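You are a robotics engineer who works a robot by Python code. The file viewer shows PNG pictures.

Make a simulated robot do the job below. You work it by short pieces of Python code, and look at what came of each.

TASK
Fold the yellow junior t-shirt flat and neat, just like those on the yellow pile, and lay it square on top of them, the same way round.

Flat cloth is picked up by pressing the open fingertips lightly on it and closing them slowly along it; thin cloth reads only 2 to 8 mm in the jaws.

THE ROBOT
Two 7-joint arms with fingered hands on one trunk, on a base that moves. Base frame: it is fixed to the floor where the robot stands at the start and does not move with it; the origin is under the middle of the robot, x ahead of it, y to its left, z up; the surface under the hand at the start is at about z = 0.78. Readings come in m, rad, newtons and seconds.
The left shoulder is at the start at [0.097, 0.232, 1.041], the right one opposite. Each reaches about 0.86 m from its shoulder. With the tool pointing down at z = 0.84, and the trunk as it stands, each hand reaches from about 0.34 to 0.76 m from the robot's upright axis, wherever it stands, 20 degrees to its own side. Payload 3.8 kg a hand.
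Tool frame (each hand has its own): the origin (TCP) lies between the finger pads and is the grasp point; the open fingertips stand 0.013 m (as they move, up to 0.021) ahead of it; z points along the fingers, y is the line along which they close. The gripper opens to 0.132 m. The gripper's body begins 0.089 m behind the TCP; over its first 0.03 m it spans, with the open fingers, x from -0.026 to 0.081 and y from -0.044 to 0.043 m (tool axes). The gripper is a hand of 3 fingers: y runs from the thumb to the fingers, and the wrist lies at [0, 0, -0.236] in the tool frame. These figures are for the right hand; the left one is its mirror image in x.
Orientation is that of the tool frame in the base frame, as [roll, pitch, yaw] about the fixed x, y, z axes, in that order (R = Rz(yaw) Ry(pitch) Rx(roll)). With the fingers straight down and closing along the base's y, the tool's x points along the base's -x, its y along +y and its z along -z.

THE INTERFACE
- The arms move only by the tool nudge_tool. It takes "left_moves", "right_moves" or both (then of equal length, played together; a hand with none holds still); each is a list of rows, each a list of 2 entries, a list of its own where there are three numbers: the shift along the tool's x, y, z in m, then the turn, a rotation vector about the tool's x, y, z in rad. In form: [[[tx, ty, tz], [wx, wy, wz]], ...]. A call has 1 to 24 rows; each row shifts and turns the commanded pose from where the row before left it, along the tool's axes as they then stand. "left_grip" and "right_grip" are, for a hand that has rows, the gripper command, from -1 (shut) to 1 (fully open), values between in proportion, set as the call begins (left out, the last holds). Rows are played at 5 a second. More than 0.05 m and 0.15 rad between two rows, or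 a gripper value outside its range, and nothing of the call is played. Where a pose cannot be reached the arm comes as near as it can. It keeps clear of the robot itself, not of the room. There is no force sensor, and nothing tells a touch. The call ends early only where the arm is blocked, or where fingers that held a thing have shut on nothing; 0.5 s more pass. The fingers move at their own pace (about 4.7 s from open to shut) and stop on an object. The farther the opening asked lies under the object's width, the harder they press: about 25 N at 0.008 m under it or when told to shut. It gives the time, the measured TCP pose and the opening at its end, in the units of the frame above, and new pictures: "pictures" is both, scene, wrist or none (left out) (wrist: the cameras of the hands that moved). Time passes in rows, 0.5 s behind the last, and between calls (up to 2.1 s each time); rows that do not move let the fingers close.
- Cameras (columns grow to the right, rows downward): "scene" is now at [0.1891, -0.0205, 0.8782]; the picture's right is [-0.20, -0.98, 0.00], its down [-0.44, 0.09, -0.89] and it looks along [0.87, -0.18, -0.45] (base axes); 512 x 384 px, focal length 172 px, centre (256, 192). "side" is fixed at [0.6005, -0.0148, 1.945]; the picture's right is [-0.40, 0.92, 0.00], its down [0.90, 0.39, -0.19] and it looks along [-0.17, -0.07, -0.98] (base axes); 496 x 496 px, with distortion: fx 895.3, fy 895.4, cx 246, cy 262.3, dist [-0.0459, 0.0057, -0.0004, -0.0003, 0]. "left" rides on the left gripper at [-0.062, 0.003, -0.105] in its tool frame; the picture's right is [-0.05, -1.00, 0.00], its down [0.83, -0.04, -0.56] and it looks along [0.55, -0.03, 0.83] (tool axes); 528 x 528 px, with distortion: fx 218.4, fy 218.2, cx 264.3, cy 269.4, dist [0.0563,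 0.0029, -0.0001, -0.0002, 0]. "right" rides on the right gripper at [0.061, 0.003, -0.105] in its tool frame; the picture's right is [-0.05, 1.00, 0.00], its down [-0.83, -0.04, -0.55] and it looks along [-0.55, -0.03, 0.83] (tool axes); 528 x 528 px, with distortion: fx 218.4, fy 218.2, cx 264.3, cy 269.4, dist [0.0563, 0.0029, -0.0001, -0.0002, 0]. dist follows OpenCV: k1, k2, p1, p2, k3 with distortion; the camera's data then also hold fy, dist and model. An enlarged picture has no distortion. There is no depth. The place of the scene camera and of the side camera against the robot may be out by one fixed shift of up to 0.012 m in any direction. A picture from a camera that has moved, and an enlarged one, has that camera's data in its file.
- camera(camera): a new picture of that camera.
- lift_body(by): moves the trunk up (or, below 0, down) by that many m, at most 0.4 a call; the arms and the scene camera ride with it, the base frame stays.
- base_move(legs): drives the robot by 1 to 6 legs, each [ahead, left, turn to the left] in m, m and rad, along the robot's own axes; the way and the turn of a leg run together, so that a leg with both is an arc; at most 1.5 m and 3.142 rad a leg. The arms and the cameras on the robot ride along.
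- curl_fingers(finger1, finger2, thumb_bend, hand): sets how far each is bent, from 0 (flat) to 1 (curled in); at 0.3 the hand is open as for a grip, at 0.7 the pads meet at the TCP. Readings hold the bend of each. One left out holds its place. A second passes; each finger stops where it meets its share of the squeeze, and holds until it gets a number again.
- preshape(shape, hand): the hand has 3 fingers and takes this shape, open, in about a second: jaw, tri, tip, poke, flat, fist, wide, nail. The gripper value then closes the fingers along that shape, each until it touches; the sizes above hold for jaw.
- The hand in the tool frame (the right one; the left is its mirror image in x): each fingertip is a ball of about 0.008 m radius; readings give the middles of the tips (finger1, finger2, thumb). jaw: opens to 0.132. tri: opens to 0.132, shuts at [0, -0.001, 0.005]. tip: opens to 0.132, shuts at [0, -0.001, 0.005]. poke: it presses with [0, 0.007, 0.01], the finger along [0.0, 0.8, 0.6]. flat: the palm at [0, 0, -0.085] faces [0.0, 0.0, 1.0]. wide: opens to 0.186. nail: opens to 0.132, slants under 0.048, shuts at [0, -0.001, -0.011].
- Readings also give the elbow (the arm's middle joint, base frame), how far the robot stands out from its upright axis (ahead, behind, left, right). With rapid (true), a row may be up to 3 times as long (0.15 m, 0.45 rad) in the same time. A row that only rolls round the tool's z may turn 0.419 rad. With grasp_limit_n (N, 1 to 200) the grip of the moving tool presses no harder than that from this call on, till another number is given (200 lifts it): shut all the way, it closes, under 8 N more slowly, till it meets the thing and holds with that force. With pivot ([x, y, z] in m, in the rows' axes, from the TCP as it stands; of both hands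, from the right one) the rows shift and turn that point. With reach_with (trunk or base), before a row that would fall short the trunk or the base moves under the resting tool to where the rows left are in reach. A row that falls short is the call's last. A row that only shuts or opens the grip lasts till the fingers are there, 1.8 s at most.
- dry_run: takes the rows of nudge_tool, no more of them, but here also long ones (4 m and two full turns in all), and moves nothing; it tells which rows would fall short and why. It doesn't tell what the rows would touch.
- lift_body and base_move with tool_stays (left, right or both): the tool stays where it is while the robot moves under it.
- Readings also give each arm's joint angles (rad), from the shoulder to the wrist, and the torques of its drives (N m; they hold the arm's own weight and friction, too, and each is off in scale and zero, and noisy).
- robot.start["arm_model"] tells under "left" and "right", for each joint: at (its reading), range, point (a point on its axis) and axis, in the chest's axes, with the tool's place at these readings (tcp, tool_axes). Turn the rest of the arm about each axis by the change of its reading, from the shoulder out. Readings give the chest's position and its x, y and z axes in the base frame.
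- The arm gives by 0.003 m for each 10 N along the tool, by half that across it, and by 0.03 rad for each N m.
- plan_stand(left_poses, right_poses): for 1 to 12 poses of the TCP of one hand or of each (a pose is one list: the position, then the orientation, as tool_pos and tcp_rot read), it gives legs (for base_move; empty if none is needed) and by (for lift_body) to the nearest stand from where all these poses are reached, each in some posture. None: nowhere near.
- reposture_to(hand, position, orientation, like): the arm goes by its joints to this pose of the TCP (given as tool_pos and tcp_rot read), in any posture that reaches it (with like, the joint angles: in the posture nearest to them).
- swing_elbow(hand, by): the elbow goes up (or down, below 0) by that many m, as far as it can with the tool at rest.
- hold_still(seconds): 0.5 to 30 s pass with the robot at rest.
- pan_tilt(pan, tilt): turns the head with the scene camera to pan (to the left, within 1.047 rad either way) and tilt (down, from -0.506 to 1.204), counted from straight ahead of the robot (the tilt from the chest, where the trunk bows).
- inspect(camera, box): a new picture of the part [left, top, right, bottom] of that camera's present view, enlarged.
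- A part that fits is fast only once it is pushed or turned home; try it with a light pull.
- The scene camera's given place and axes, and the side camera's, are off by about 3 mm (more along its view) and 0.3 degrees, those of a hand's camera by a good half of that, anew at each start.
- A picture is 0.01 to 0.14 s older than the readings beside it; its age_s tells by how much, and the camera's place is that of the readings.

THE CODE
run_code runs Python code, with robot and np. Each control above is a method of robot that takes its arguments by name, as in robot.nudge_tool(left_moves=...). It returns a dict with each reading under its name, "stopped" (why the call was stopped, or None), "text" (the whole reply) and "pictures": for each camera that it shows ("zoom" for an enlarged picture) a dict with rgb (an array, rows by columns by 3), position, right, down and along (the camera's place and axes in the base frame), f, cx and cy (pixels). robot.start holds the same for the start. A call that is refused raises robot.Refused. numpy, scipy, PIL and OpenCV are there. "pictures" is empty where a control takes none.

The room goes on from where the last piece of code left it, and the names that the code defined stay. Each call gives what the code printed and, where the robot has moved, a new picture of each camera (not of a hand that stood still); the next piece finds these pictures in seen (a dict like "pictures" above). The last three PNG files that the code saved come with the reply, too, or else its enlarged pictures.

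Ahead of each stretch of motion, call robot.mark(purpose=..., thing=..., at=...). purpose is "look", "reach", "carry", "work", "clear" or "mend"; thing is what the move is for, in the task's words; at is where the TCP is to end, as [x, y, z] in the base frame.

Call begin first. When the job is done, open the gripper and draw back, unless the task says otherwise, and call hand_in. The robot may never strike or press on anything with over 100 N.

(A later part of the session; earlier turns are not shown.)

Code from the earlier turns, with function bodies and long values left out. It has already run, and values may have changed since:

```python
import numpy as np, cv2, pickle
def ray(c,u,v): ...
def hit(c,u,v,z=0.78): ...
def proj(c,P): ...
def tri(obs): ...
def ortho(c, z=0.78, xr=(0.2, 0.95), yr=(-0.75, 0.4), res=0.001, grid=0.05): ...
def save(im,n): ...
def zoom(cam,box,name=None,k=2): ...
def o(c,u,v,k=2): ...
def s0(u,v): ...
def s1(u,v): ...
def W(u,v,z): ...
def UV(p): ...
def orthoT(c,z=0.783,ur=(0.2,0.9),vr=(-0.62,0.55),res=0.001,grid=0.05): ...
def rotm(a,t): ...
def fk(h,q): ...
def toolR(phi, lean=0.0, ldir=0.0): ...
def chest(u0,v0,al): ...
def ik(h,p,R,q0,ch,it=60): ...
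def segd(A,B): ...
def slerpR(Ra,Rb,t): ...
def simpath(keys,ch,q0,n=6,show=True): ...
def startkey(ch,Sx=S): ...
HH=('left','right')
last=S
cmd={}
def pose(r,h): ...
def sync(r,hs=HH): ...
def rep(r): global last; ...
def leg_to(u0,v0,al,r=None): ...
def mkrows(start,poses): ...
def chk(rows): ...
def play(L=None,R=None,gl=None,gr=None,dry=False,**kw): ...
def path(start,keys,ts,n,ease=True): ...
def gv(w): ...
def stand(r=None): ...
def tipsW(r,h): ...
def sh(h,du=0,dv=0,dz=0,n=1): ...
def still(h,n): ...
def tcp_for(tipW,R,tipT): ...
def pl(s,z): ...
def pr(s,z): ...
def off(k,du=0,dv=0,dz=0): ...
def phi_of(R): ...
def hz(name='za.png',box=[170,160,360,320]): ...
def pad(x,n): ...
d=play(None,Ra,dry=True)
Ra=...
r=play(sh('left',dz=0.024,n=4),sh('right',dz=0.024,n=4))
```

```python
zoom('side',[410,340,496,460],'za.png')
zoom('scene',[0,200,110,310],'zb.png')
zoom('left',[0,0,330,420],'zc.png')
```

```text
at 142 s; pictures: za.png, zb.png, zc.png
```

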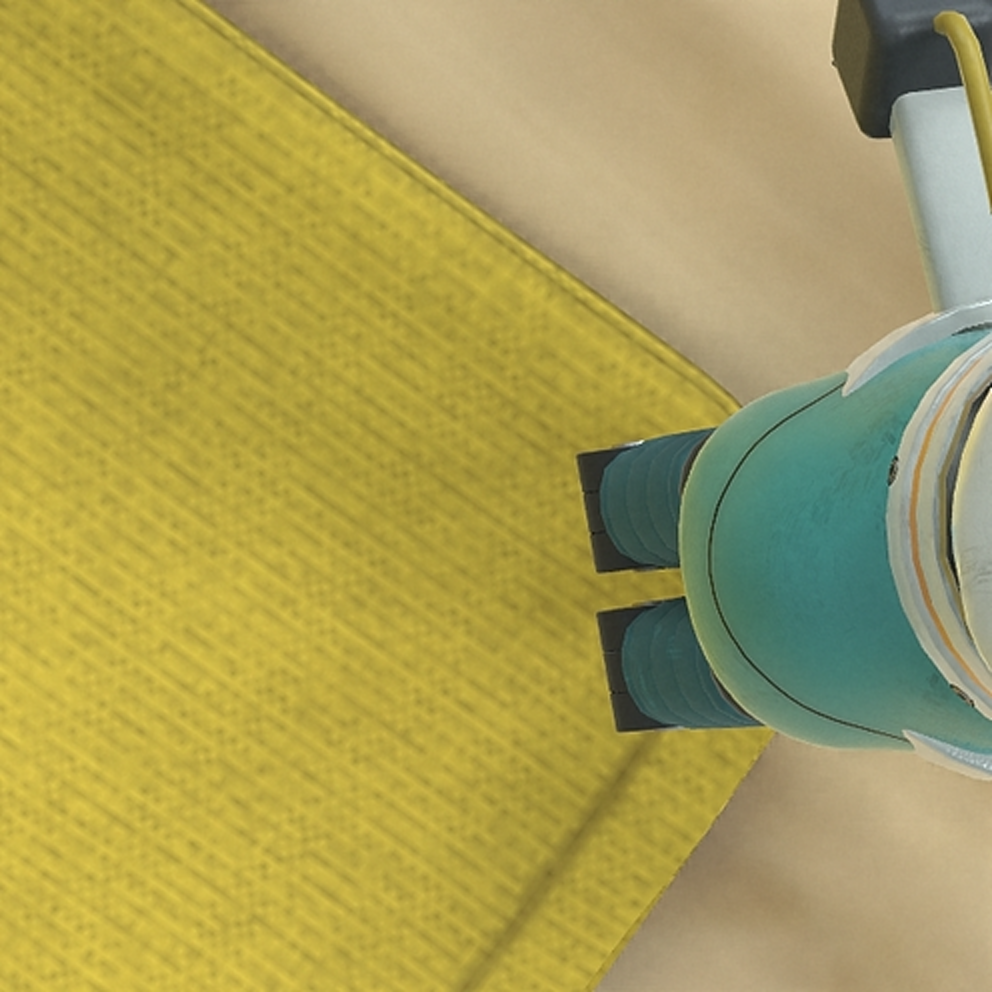

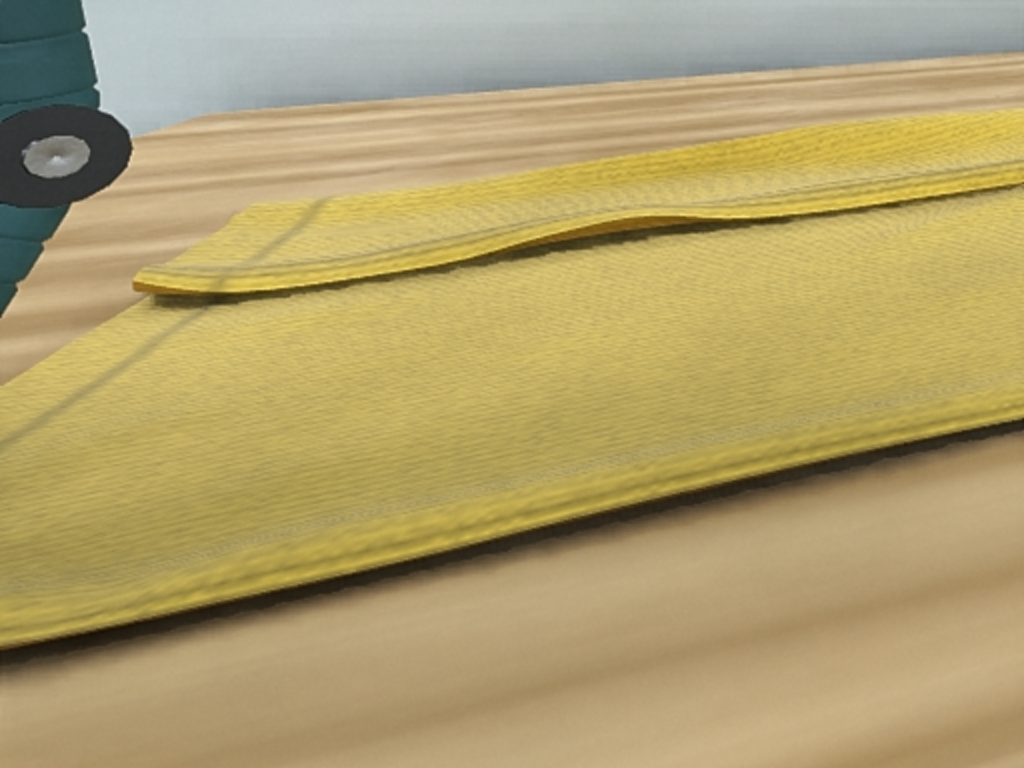

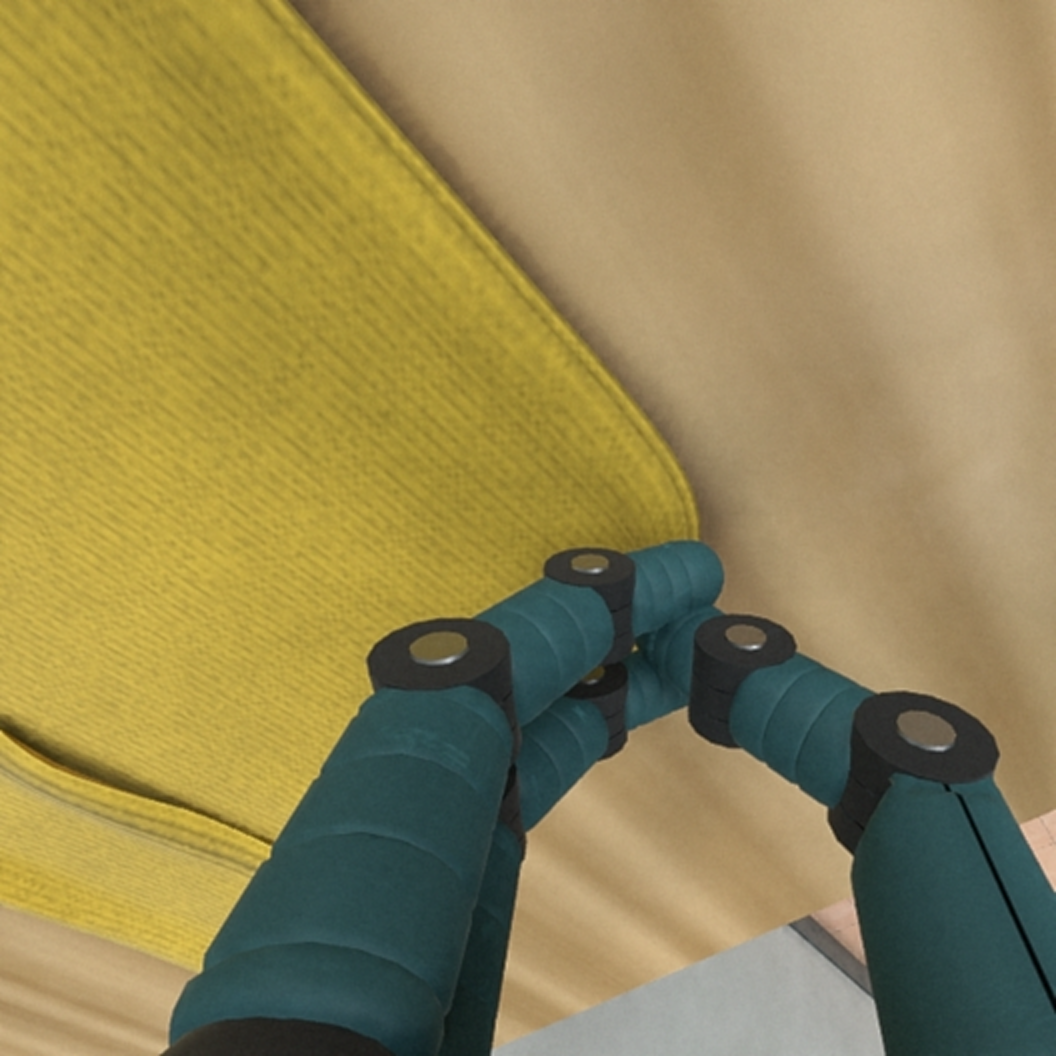

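```python
rep(last)
sd=robot.camera(camera='side')['pictures']['side']
save(orthoT(sd,0.783,(0.2,0.8),(-0.6,0.55),0.001),'a.png')
lc=robot.camera(camera='left')['pictures']['left']; rc=robot.camera(camera='right')['pictures']['right']
save(cv2.resize(np.concatenate([lc['rgb'],rc['rgb']],1),None,fx=1.5,fy=1.5,interpolation=cv2.INTER_CUBIC),'b.png')
hz('c.png')
```

```text
t 141.6 stopped None base [-0.1361  0.248 ] al 3.1 chest z 1.0252
  left uvz [0.3496 0.3787 0.8184] off [-0.0008 -0.0001 -0.0001] 0.1deg w 0.0 tips [-0.0117  0.0003  0.0046  0.0114  0.0001  0.0039 -0.0004  0.0014  0.0034] q [ 2.07  1.04 -1.36  1.88 -1.46  1.51 -2.61]
  right uvz [0.2877 0.0284 0.8147] off [-0.      0.0004  0.0007] 0.0deg w 0.0 tips [ 0.0119 -0.0039  0.0013 -0.0123  0.006   0.0058 -0.0003 -0.0014  0.0021] q [ 1.98  1.56 -1.38  2.28 -1.44  1.42 -2.22]
at 142 s; pictures: a.png, b.png, c.png
```

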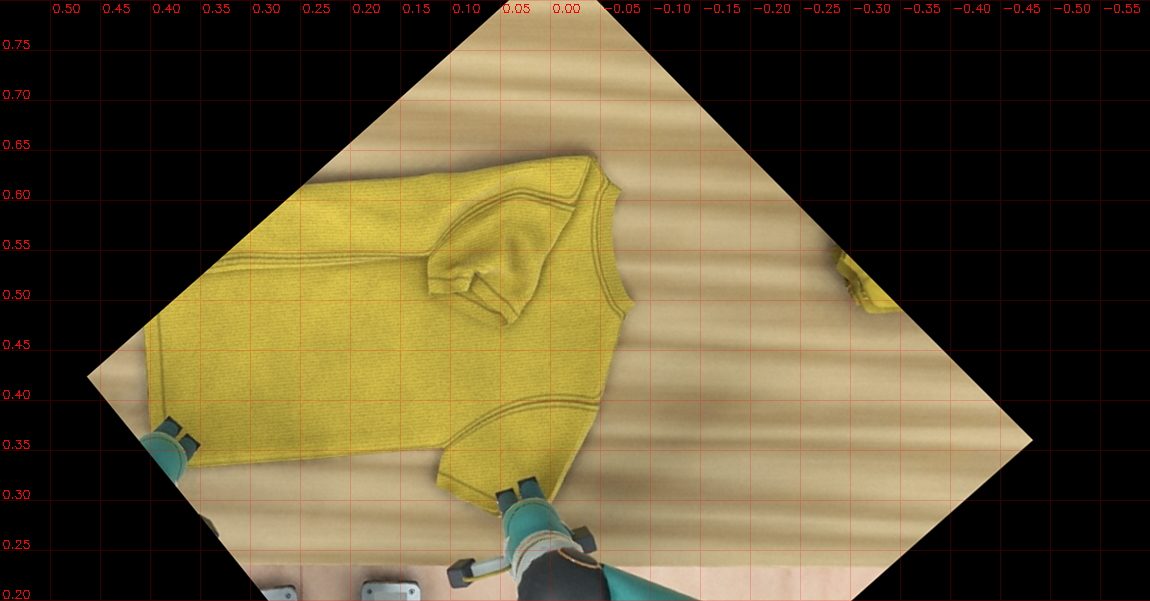

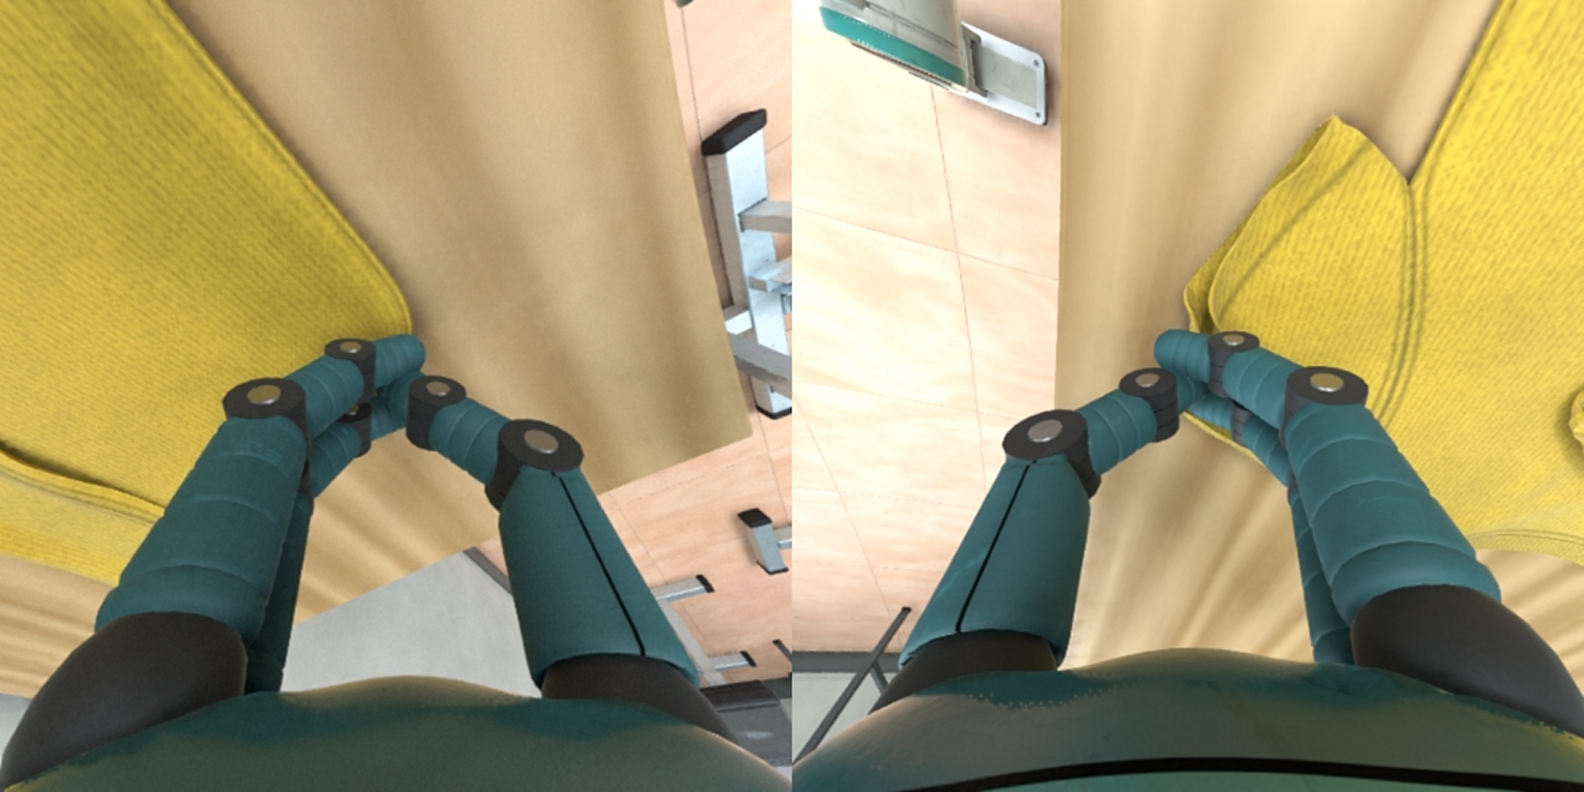

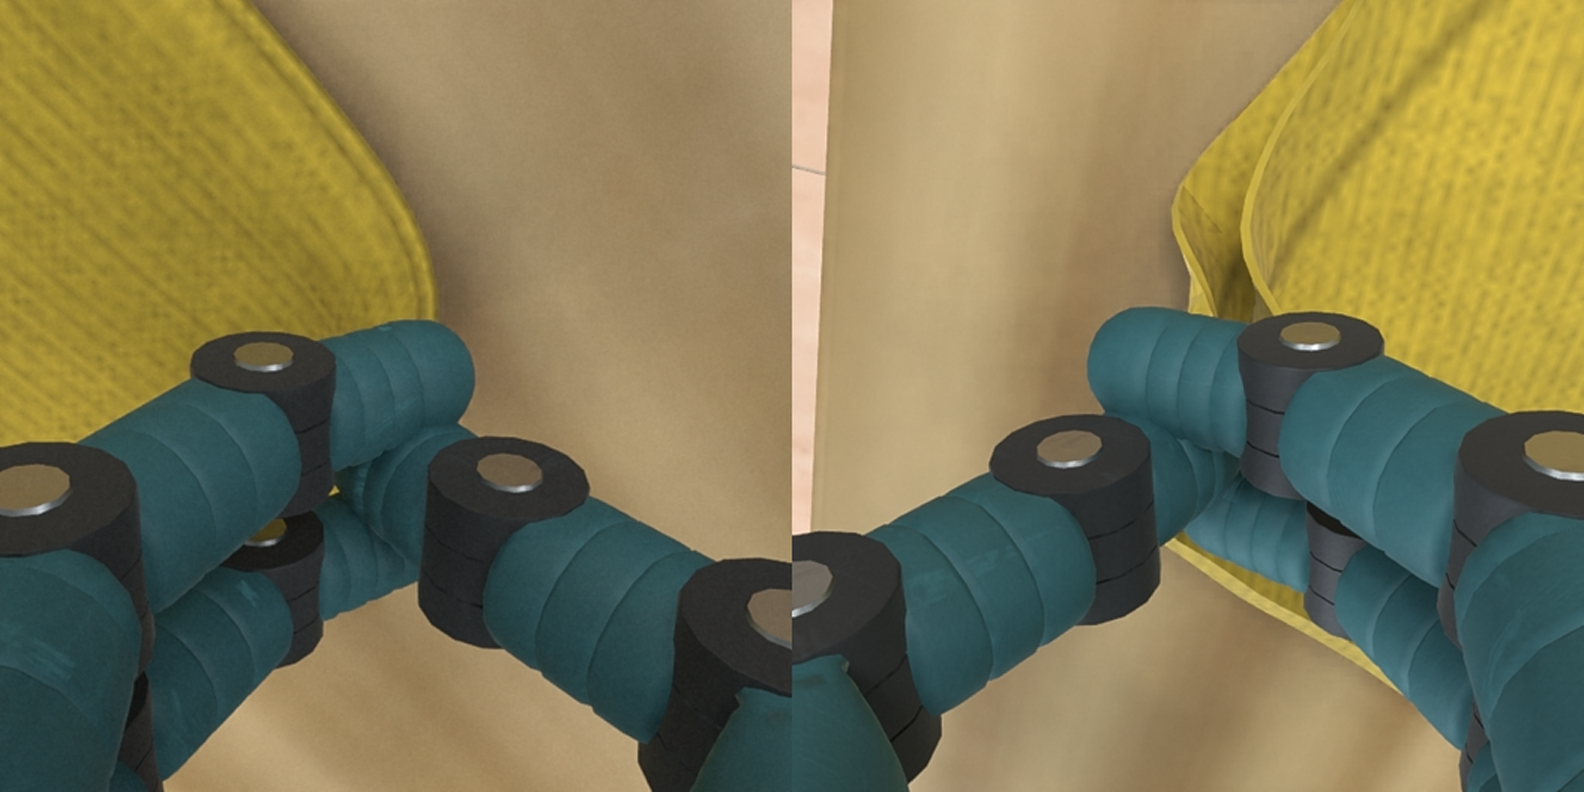

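```python
robot.mark(purpose='mend',thing='near hem corner of the yellow junior t-shirt',at=list(map(float,cmd['left'][0])))
r=play(L=still('left',4),gl=gv(0.040),pictures='wrist')
lc=robot.camera(camera='left')['pictures']['left']
z=zoom('left',[150,140,400,390],'a.png',k=1.5)
im=orthoT(lc,0.783,(0.27,0.45),(0.30,0.47),0.00025,0.01)
T=tipsW(r,'left')
for t in T:
    q=UV(t); print(q); cv2.circle(im,(int((0.47-q[1])/0.00025),int((0.45-q[0])/0.00025)),32,(0,0,255),1)
save(im,'b.png')
```

```text
t 143.4 stopped None base [-0.1361  0.248 ] al 3.1 chest z 1.0252
  left uvz [0.3496 0.3785 0.8182] off [-0.0007 -0.0003 -0.0003] 0.2deg w 0.0395 tips [-0.0121  0.0285  0.0051  0.0123  0.0271  0.0057  0.0001 -0.0287  0.004 ] q [ 2.07  1.04 -1.36  1.88 -1.46  1.51 -2.61]
  right uvz [0.2878 0.0284 0.8144] off [0.0001 0.0005 0.0004] 0.0deg w 0.0 tips [ 0.0119 -0.0039  0.0013 -0.0123  0.006   0.0058 -0.0003 -0.0014  0.0021] q [ 1.98  1.56 -1.38  2.28 -1.44  1.42 -2.22]
[0.3631 0.3507 0.813 ]
[0.3781 0.37   0.8125]
[0.3281 0.3975 0.8142]
at 143 s; pictures: scene, left, side, a.png, b.png
```

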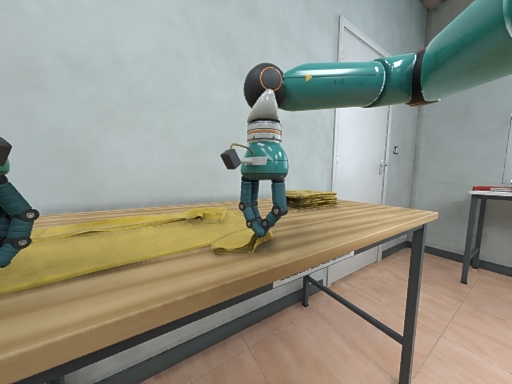

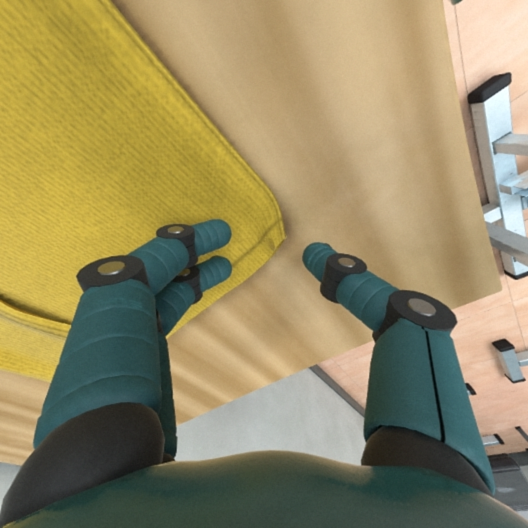

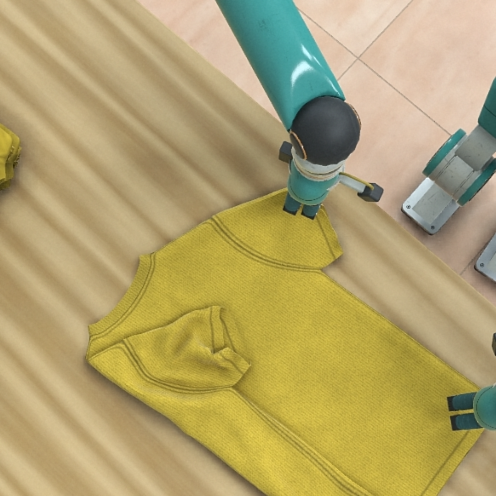

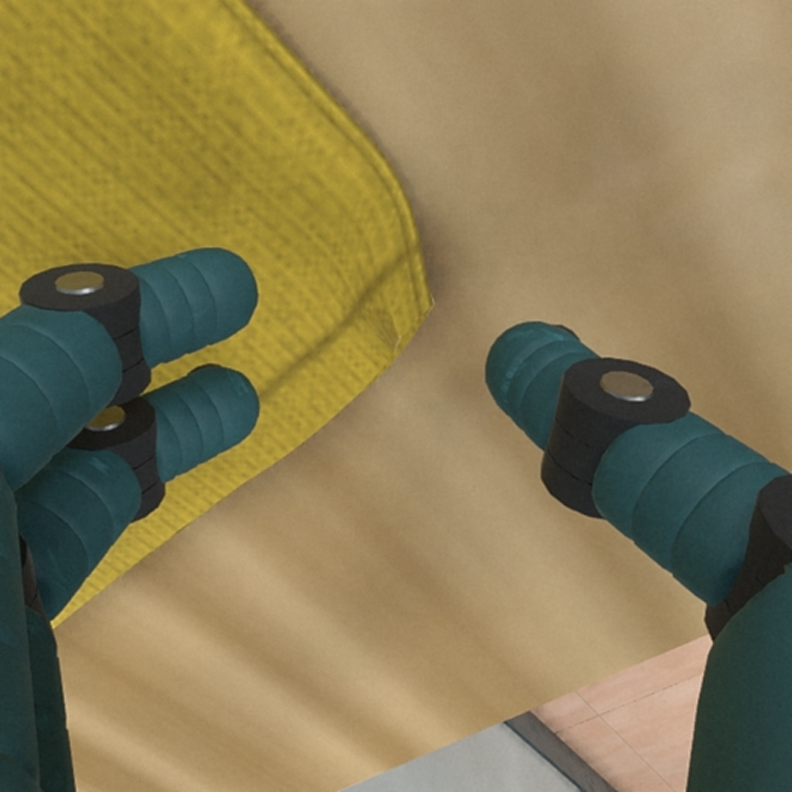

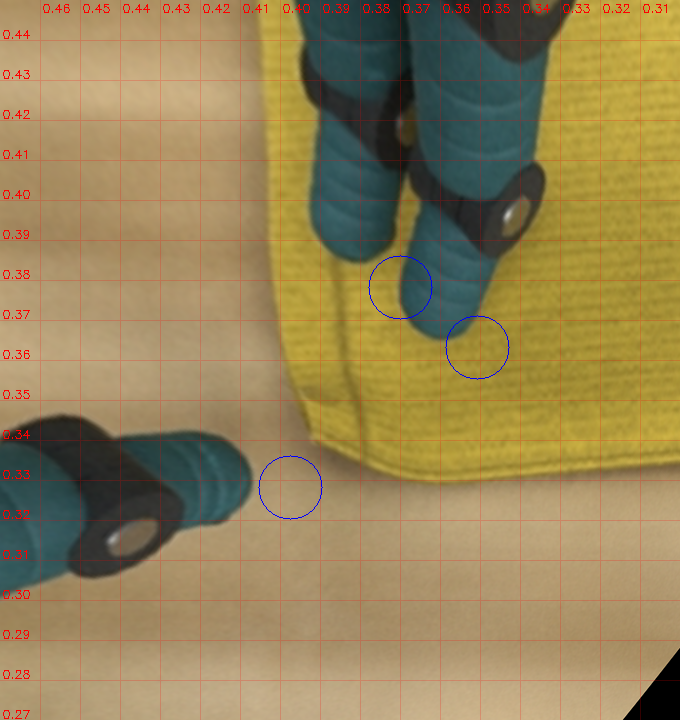

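```python
RL=cmd['left'][1]
pL=W(0.3625,0.3745,0.7945)
robot.mark(purpose='reach',thing='near hem corner of the yellow junior t-shirt',at=list(map(float,pL)))
L=path(cmd['left'],[(pL+W(-0.002,0.001,0.010),RL),(pL,RL)],[1,2],5)
r=play(L=L,pictures='wrist')
z=zoom('left',[150,140,400,390],'a.png',k=1.2)
```

```text
t 144.6 stopped None base [-0.1361  0.248 ] al 3.1 chest z 1.0272
  left uvz [0.3624 0.3741 0.7973] off [-0.0001 -0.0004  0.0028] 0.3deg w 0.0398 tips [-0.0113  0.0273  0.0054  0.0126  0.0269  0.0045  0.0001 -0.0287  0.004 ] q [ 2.04  1.   -1.4   1.82 -1.5   1.47 -2.64]
  right uvz [0.2875 0.0284 0.8146] off [-0.0002  0.0005  0.0006] 0.1deg w 0.0 tips [ 0.0119 -0.0039  0.0013 -0.0123  0.006   0.0058 -0.0003 -0.0014  0.0021] q [ 1.98  1.56 -1.38  2.28 -1.44  1.42 -2.22]
at 145 s; pictures: scene, left, side, a.png
```

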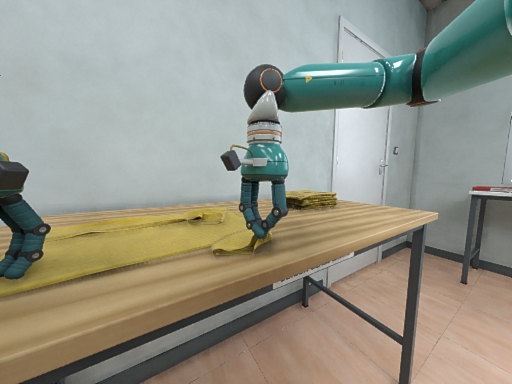

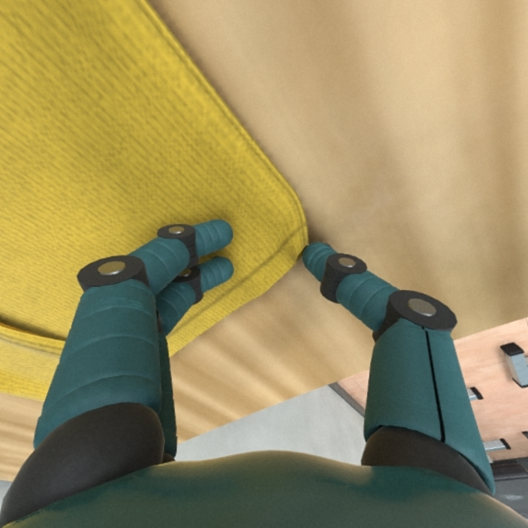

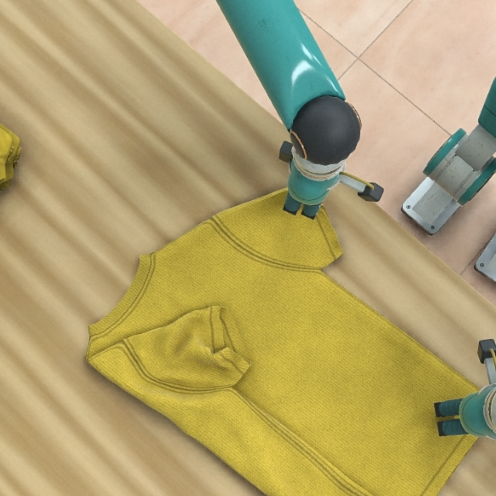

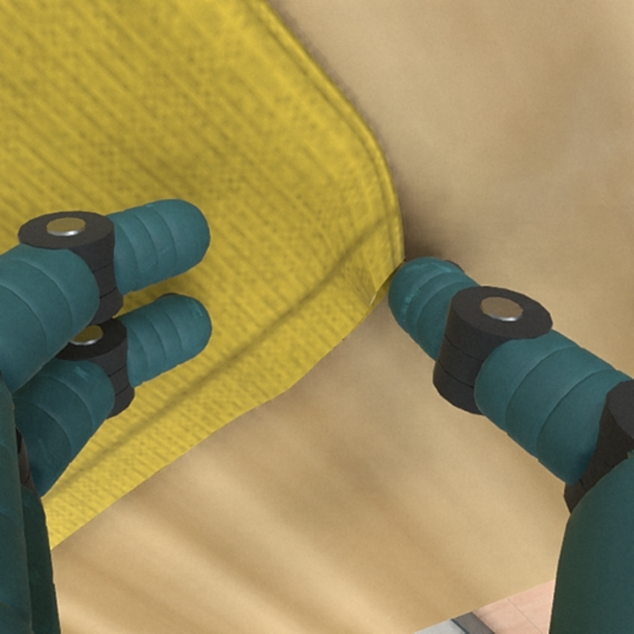

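```python
r=play(L=still('left',8),gl=-1,pictures='wrist')
z=zoom('left',[150,140,400,390],'a.png',k=1.2)
```

```text
t 148.7 stopped None base [-0.1361  0.248 ] al 3.1 chest z 1.0271
  left uvz [0.3628 0.3735 0.7974] off [ 0.0003 -0.001   0.0029] 0.3deg w 0.0 tips [-0.0121  0.0057  0.0054  0.0122  0.0062  0.0056  0.0001 -0.0015  0.0041] q [ 2.04  1.   -1.4   1.82 -1.5   1.47 -2.64]
  right uvz [0.2877 0.0283 0.8144] off [-0.0001  0.0003  0.0004] 0.0deg w 0.0 tips [ 0.0119 -0.0039  0.0013 -0.0123  0.006   0.0058 -0.0003 -0.0014  0.0021] q [ 1.98  1.56 -1.38  2.28 -1.44  1.42 -2.22]
at 149 s; pictures: scene, left, side, a.png
```

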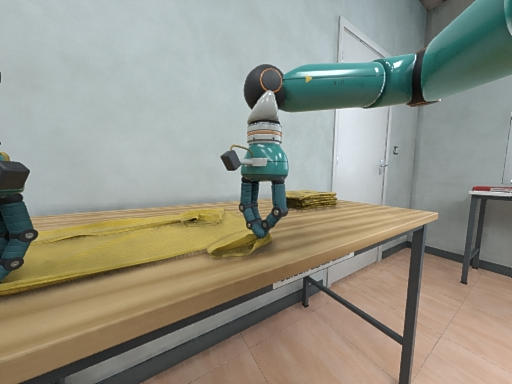

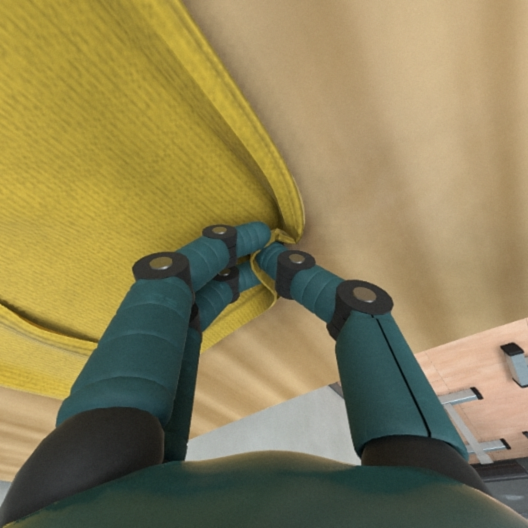

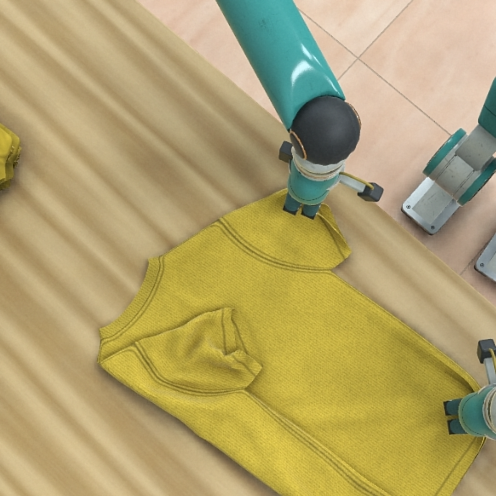

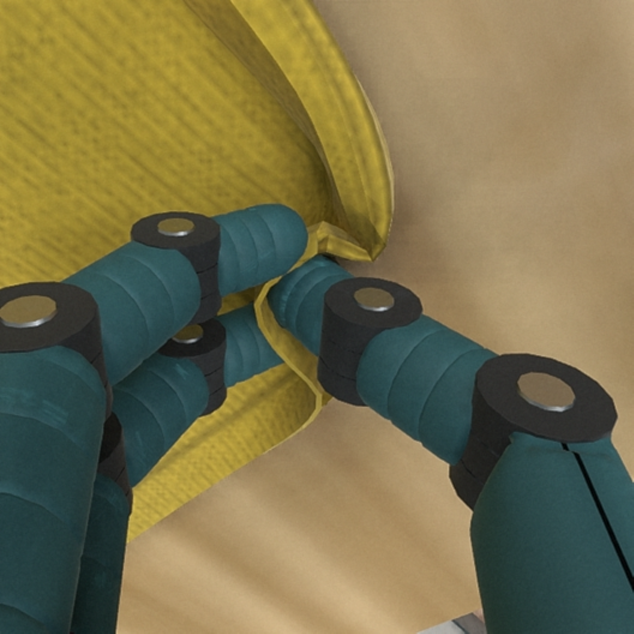

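```python
sd=robot.camera(camera='side')['pictures']['side']
save(orthoT(sd,0.785,(0.22,0.70),(-0.15,0.50),0.0005,0.02),'a.png')
lc=robot.camera(camera='left')['pictures']['left']; rc=robot.camera(camera='right')['pictures']['right']
save(orthoT(lc,0.785,(0.22,0.70),(-0.15,0.50),0.0005,0.02),'b.png')
save(orthoT(rc,0.785,(0.22,0.70),(-0.15,0.50),0.0005,0.02),'c.png')
```

```text
at 149 s; pictures: a.png, b.png, c.png
```

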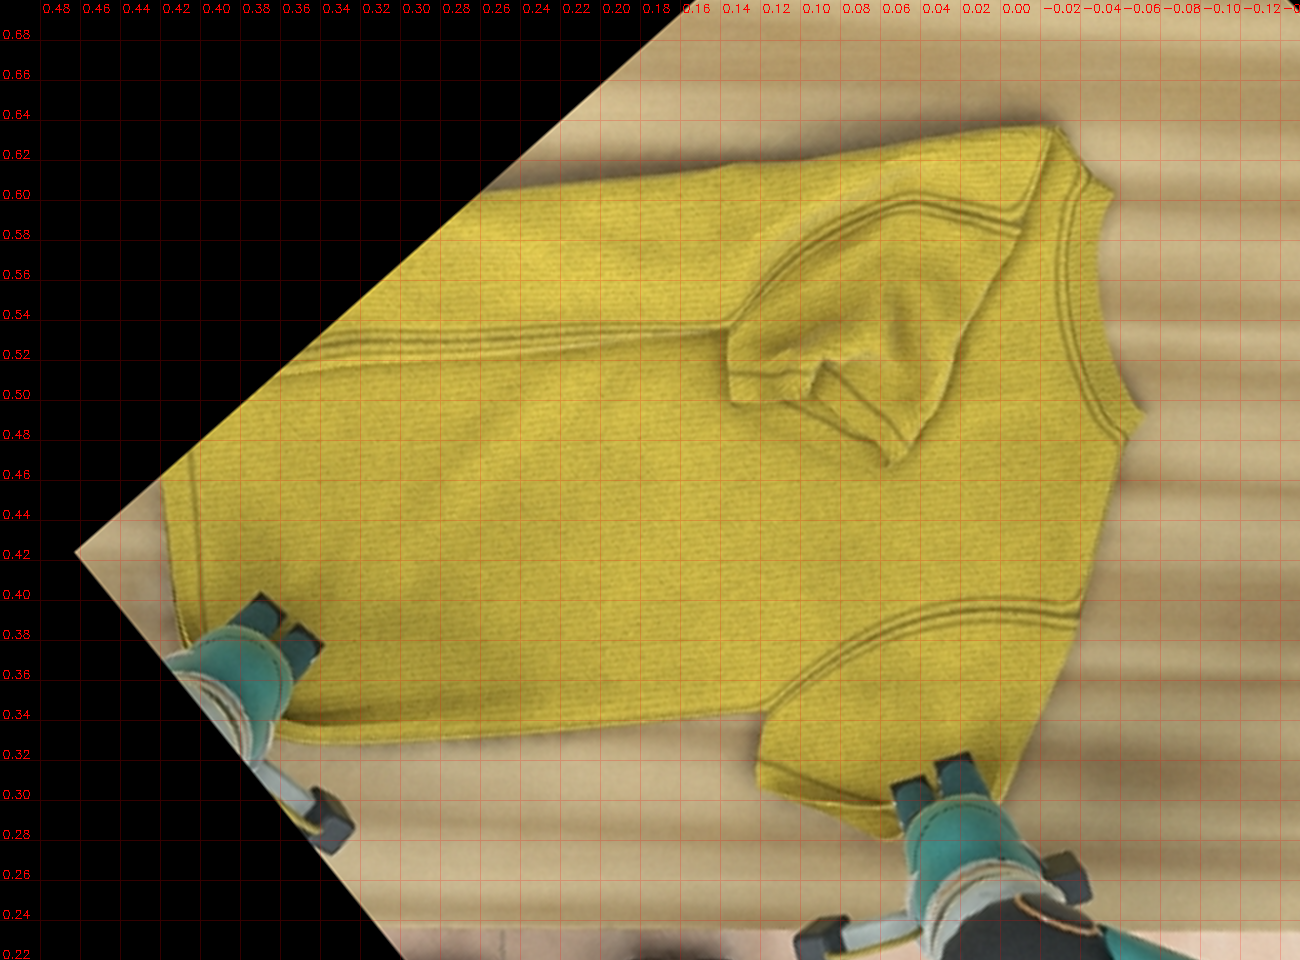

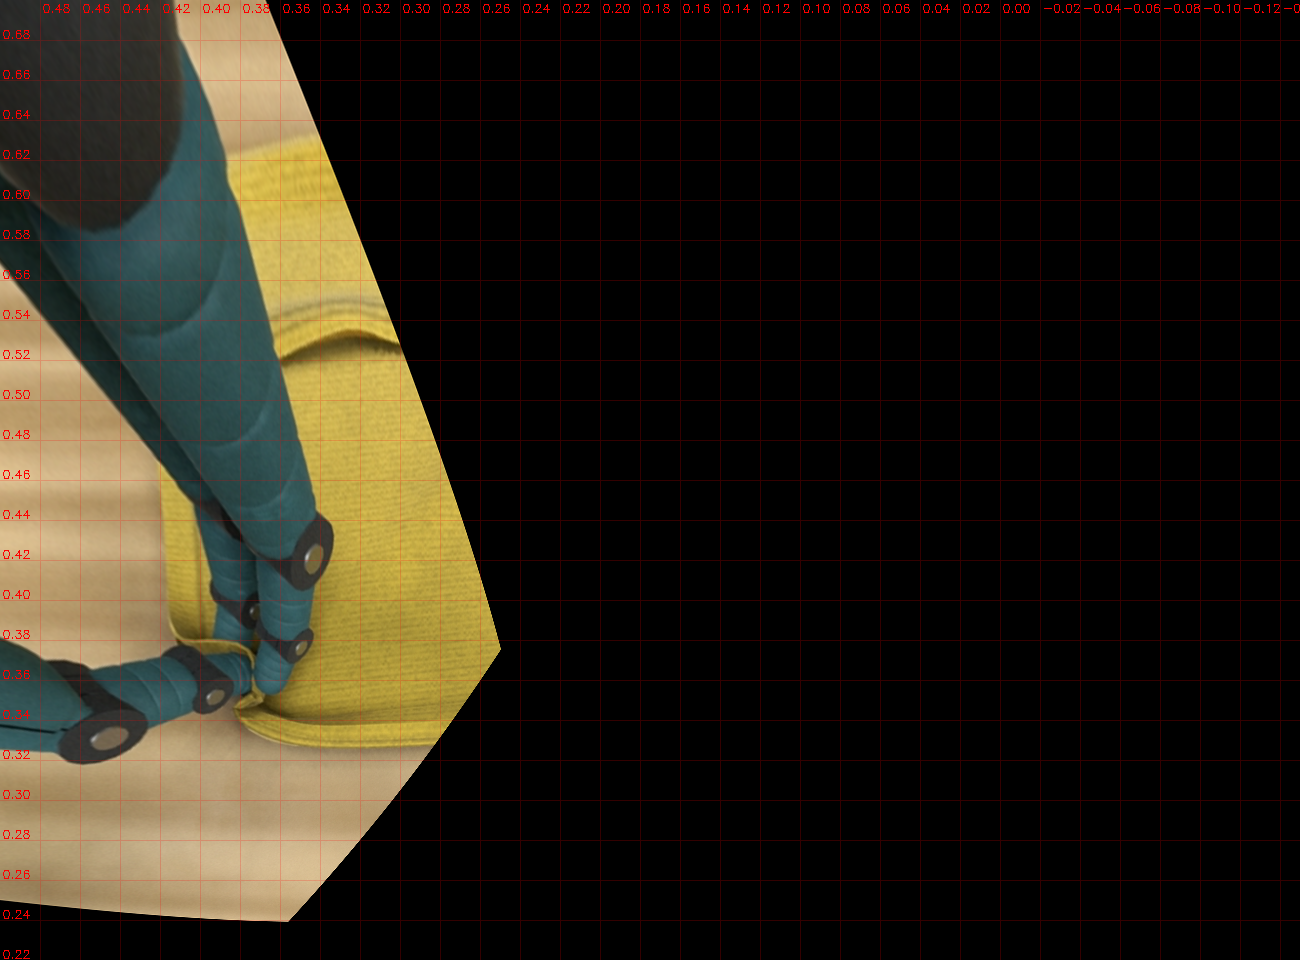

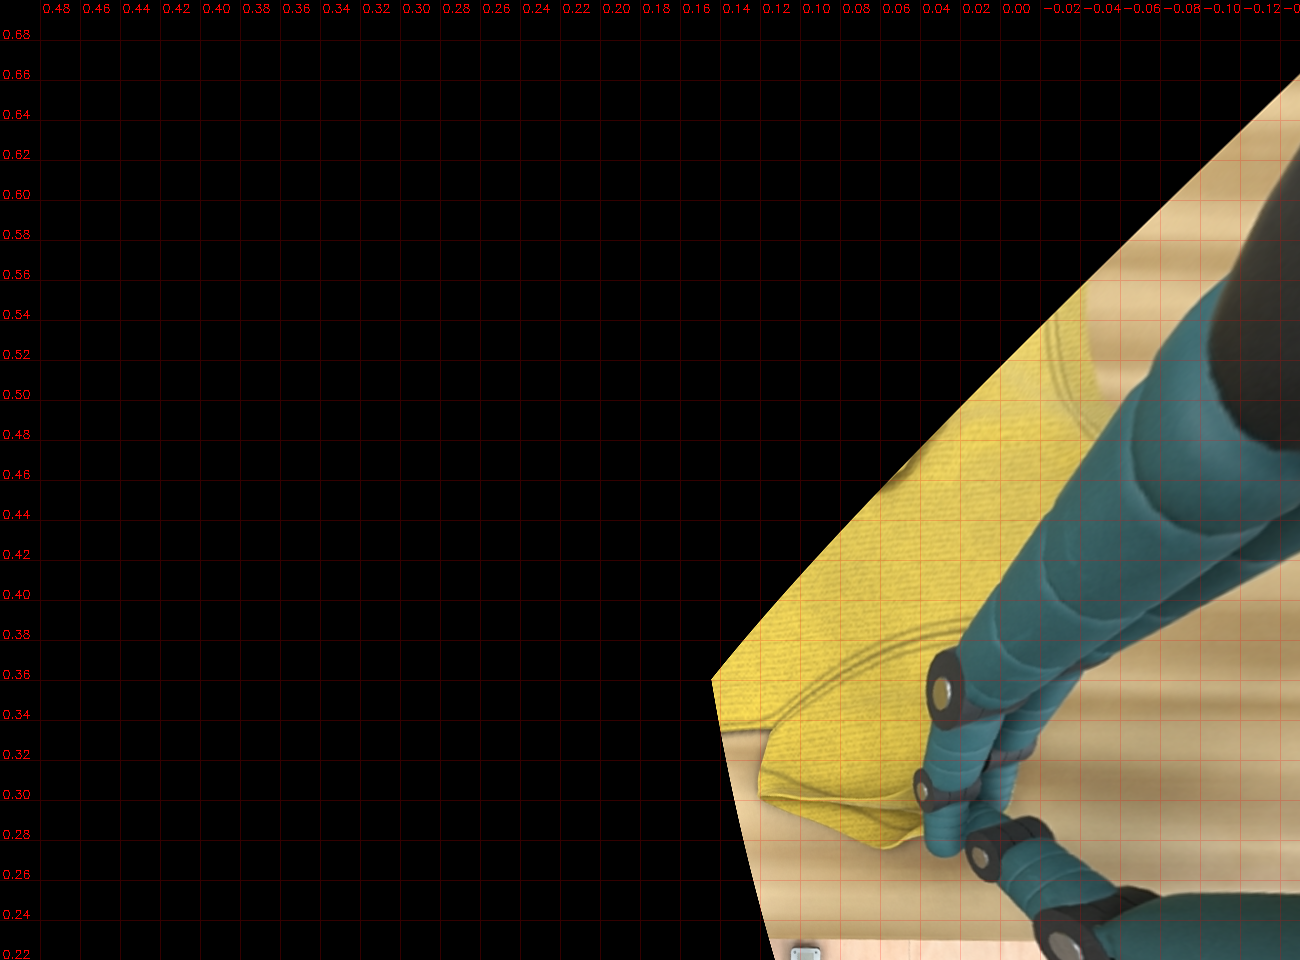

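```python
C0=np.array([0.495,0.433]); tl=np.radians(5.8); es=np.array([np.cos(tl),np.sin(tl)]); et=np.array([np.sin(tl),-np.cos(tl)])
def S(s,t,z): q=C0+s*es+t*et; return W(q[0],q[1],z)
def ST(p): q=UV(p); d=q[:2]-C0; return np.array([d@es,d@et,q[2]])
print(ST(cmd['left'][0]),ST(cmd['right'][0]),phi_of(cmd['left'][1]),phi_of(cmd['right'][1]))
print(np.round([UV(cmd[h][1][:,2]) for h in HH],3))
KR=[(S(-0.218,0.382,0.872),toolR(13)),(S(-0.155,0.382,0.922),toolR(8)),(S(-0.085,0.382,0.928),toolR(3)),(S(-0.012,0.382,0.895),toolR(-2,3,0)),(S(0.035,0.382,0.845),toolR(-6,6,0))]
KL=[(S(-0.138,0.042,0.815),toolR(-30)),(S(-0.128,0.038,0.832),toolR(-10)),(S(-0.105,0.036,0.840),toolR(10)),(S(-0.083,0.036,0.833),toolR(30)),(S(-0.068,0.036,0.820),toolR(45))]
Lp=path(cmd['left'],KL,[1,2,3,4,5],18); Rp=path(cmd['right'],KR,[1,2,3,4,5],18)
print([round(float(np.linalg.norm(a[0]-b[0])),3) for a,b in zip(Lp,Rp)])
r=play(L=Lp+[(S(-0.06,0.036,0.808),toolR(50))],R=Rp+[(S(0.055,0.382,0.815),toolR(-8,7,0))],dry=True)
```

```text
[-0.1377  0.0448  0.7945] [-0.2471  0.382   0.814 ] -41.00000000000001 16.999999999999996
[[ 0.  0. -1.]
 [ 0.  0. -1.]]
[0.355, 0.355, 0.355, 0.354, 0.354, 0.355, 0.356, 0.357, 0.357, 0.357, 0.358, 0.358, 0.358, 0.359, 0.36, 0.361, 0.361, 0.362]
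[(np.float64(0.014422205101855927), np.float64(0.12424967912035412)), (np.float64(0.03605551275463995), np.float64(0.039026352219462636))]
every row is in reach
left fingertips at the last pose, as now bent (base frame): [[0.551, 0.227, 0.803], [0.538, 0.247, 0.803], [0.537, 0.233, 0.804]]
right fingertips at the last pose, as now bent (base frame): [[0.579, -0.116, 0.814], [0.577, -0.142, 0.811], [0.576, -0.128, 0.812]]
at 149 s; pictures: scene, side
```

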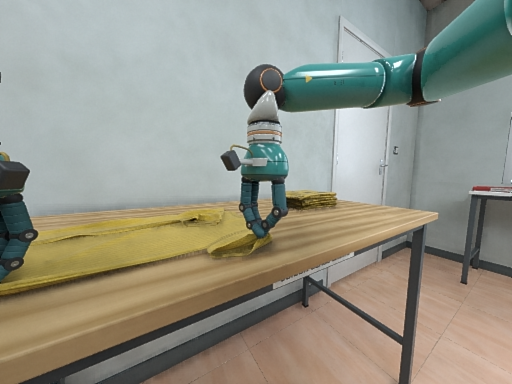

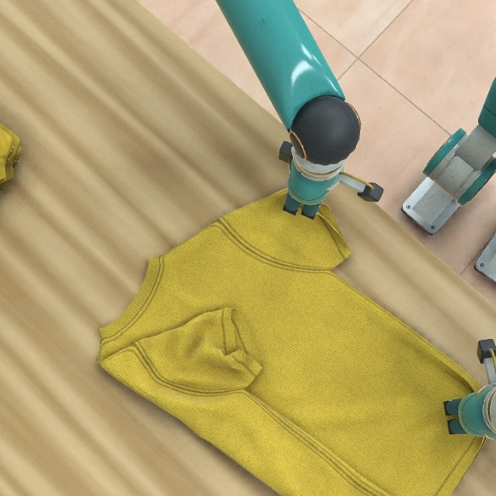

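```python
robot.mark(purpose='work',thing='fold the near side of the yellow junior t-shirt in',at=list(map(float,S(0.055,0.382,0.815))))
r=play(L=Lp,R=Rp,pictures='both')
sd=robot.camera(camera='side')['pictures']['side']
save(orthoT(sd,0.79,(0.22,0.70),(-0.15,0.50),0.0005,0.02),'a.png')
hz('c.png',[120,120,400,400])
```

```text
t 152.8 stopped None base [-0.1361  0.248 ] al 3.1 chest z 1.0281
  left uvz [0.4299 0.39   0.8195] off [-0.0011 -0.0003 -0.0005] 0.2deg w 0.0 tips [-0.0121  0.0066  0.0051  0.012   0.0044  0.0047  0.0002 -0.001   0.0034] q [ 2.1   0.94 -1.43  1.52 -1.43  1.49 -1.37]
  right uvz [0.5683 0.057  0.8451] off [-0.0001  0.0005  0.0001] 0.1deg w 0.0 tips [ 0.0129 -0.0043  0.0026 -0.0123  0.006   0.0058 -0.0009  0.0002  0.003 ] q [ 2.08  0.93 -1.37  1.01 -1.52  1.51 -2.45]
at 153 s; pictures: scene, right, left, side, a.png, c.png
```

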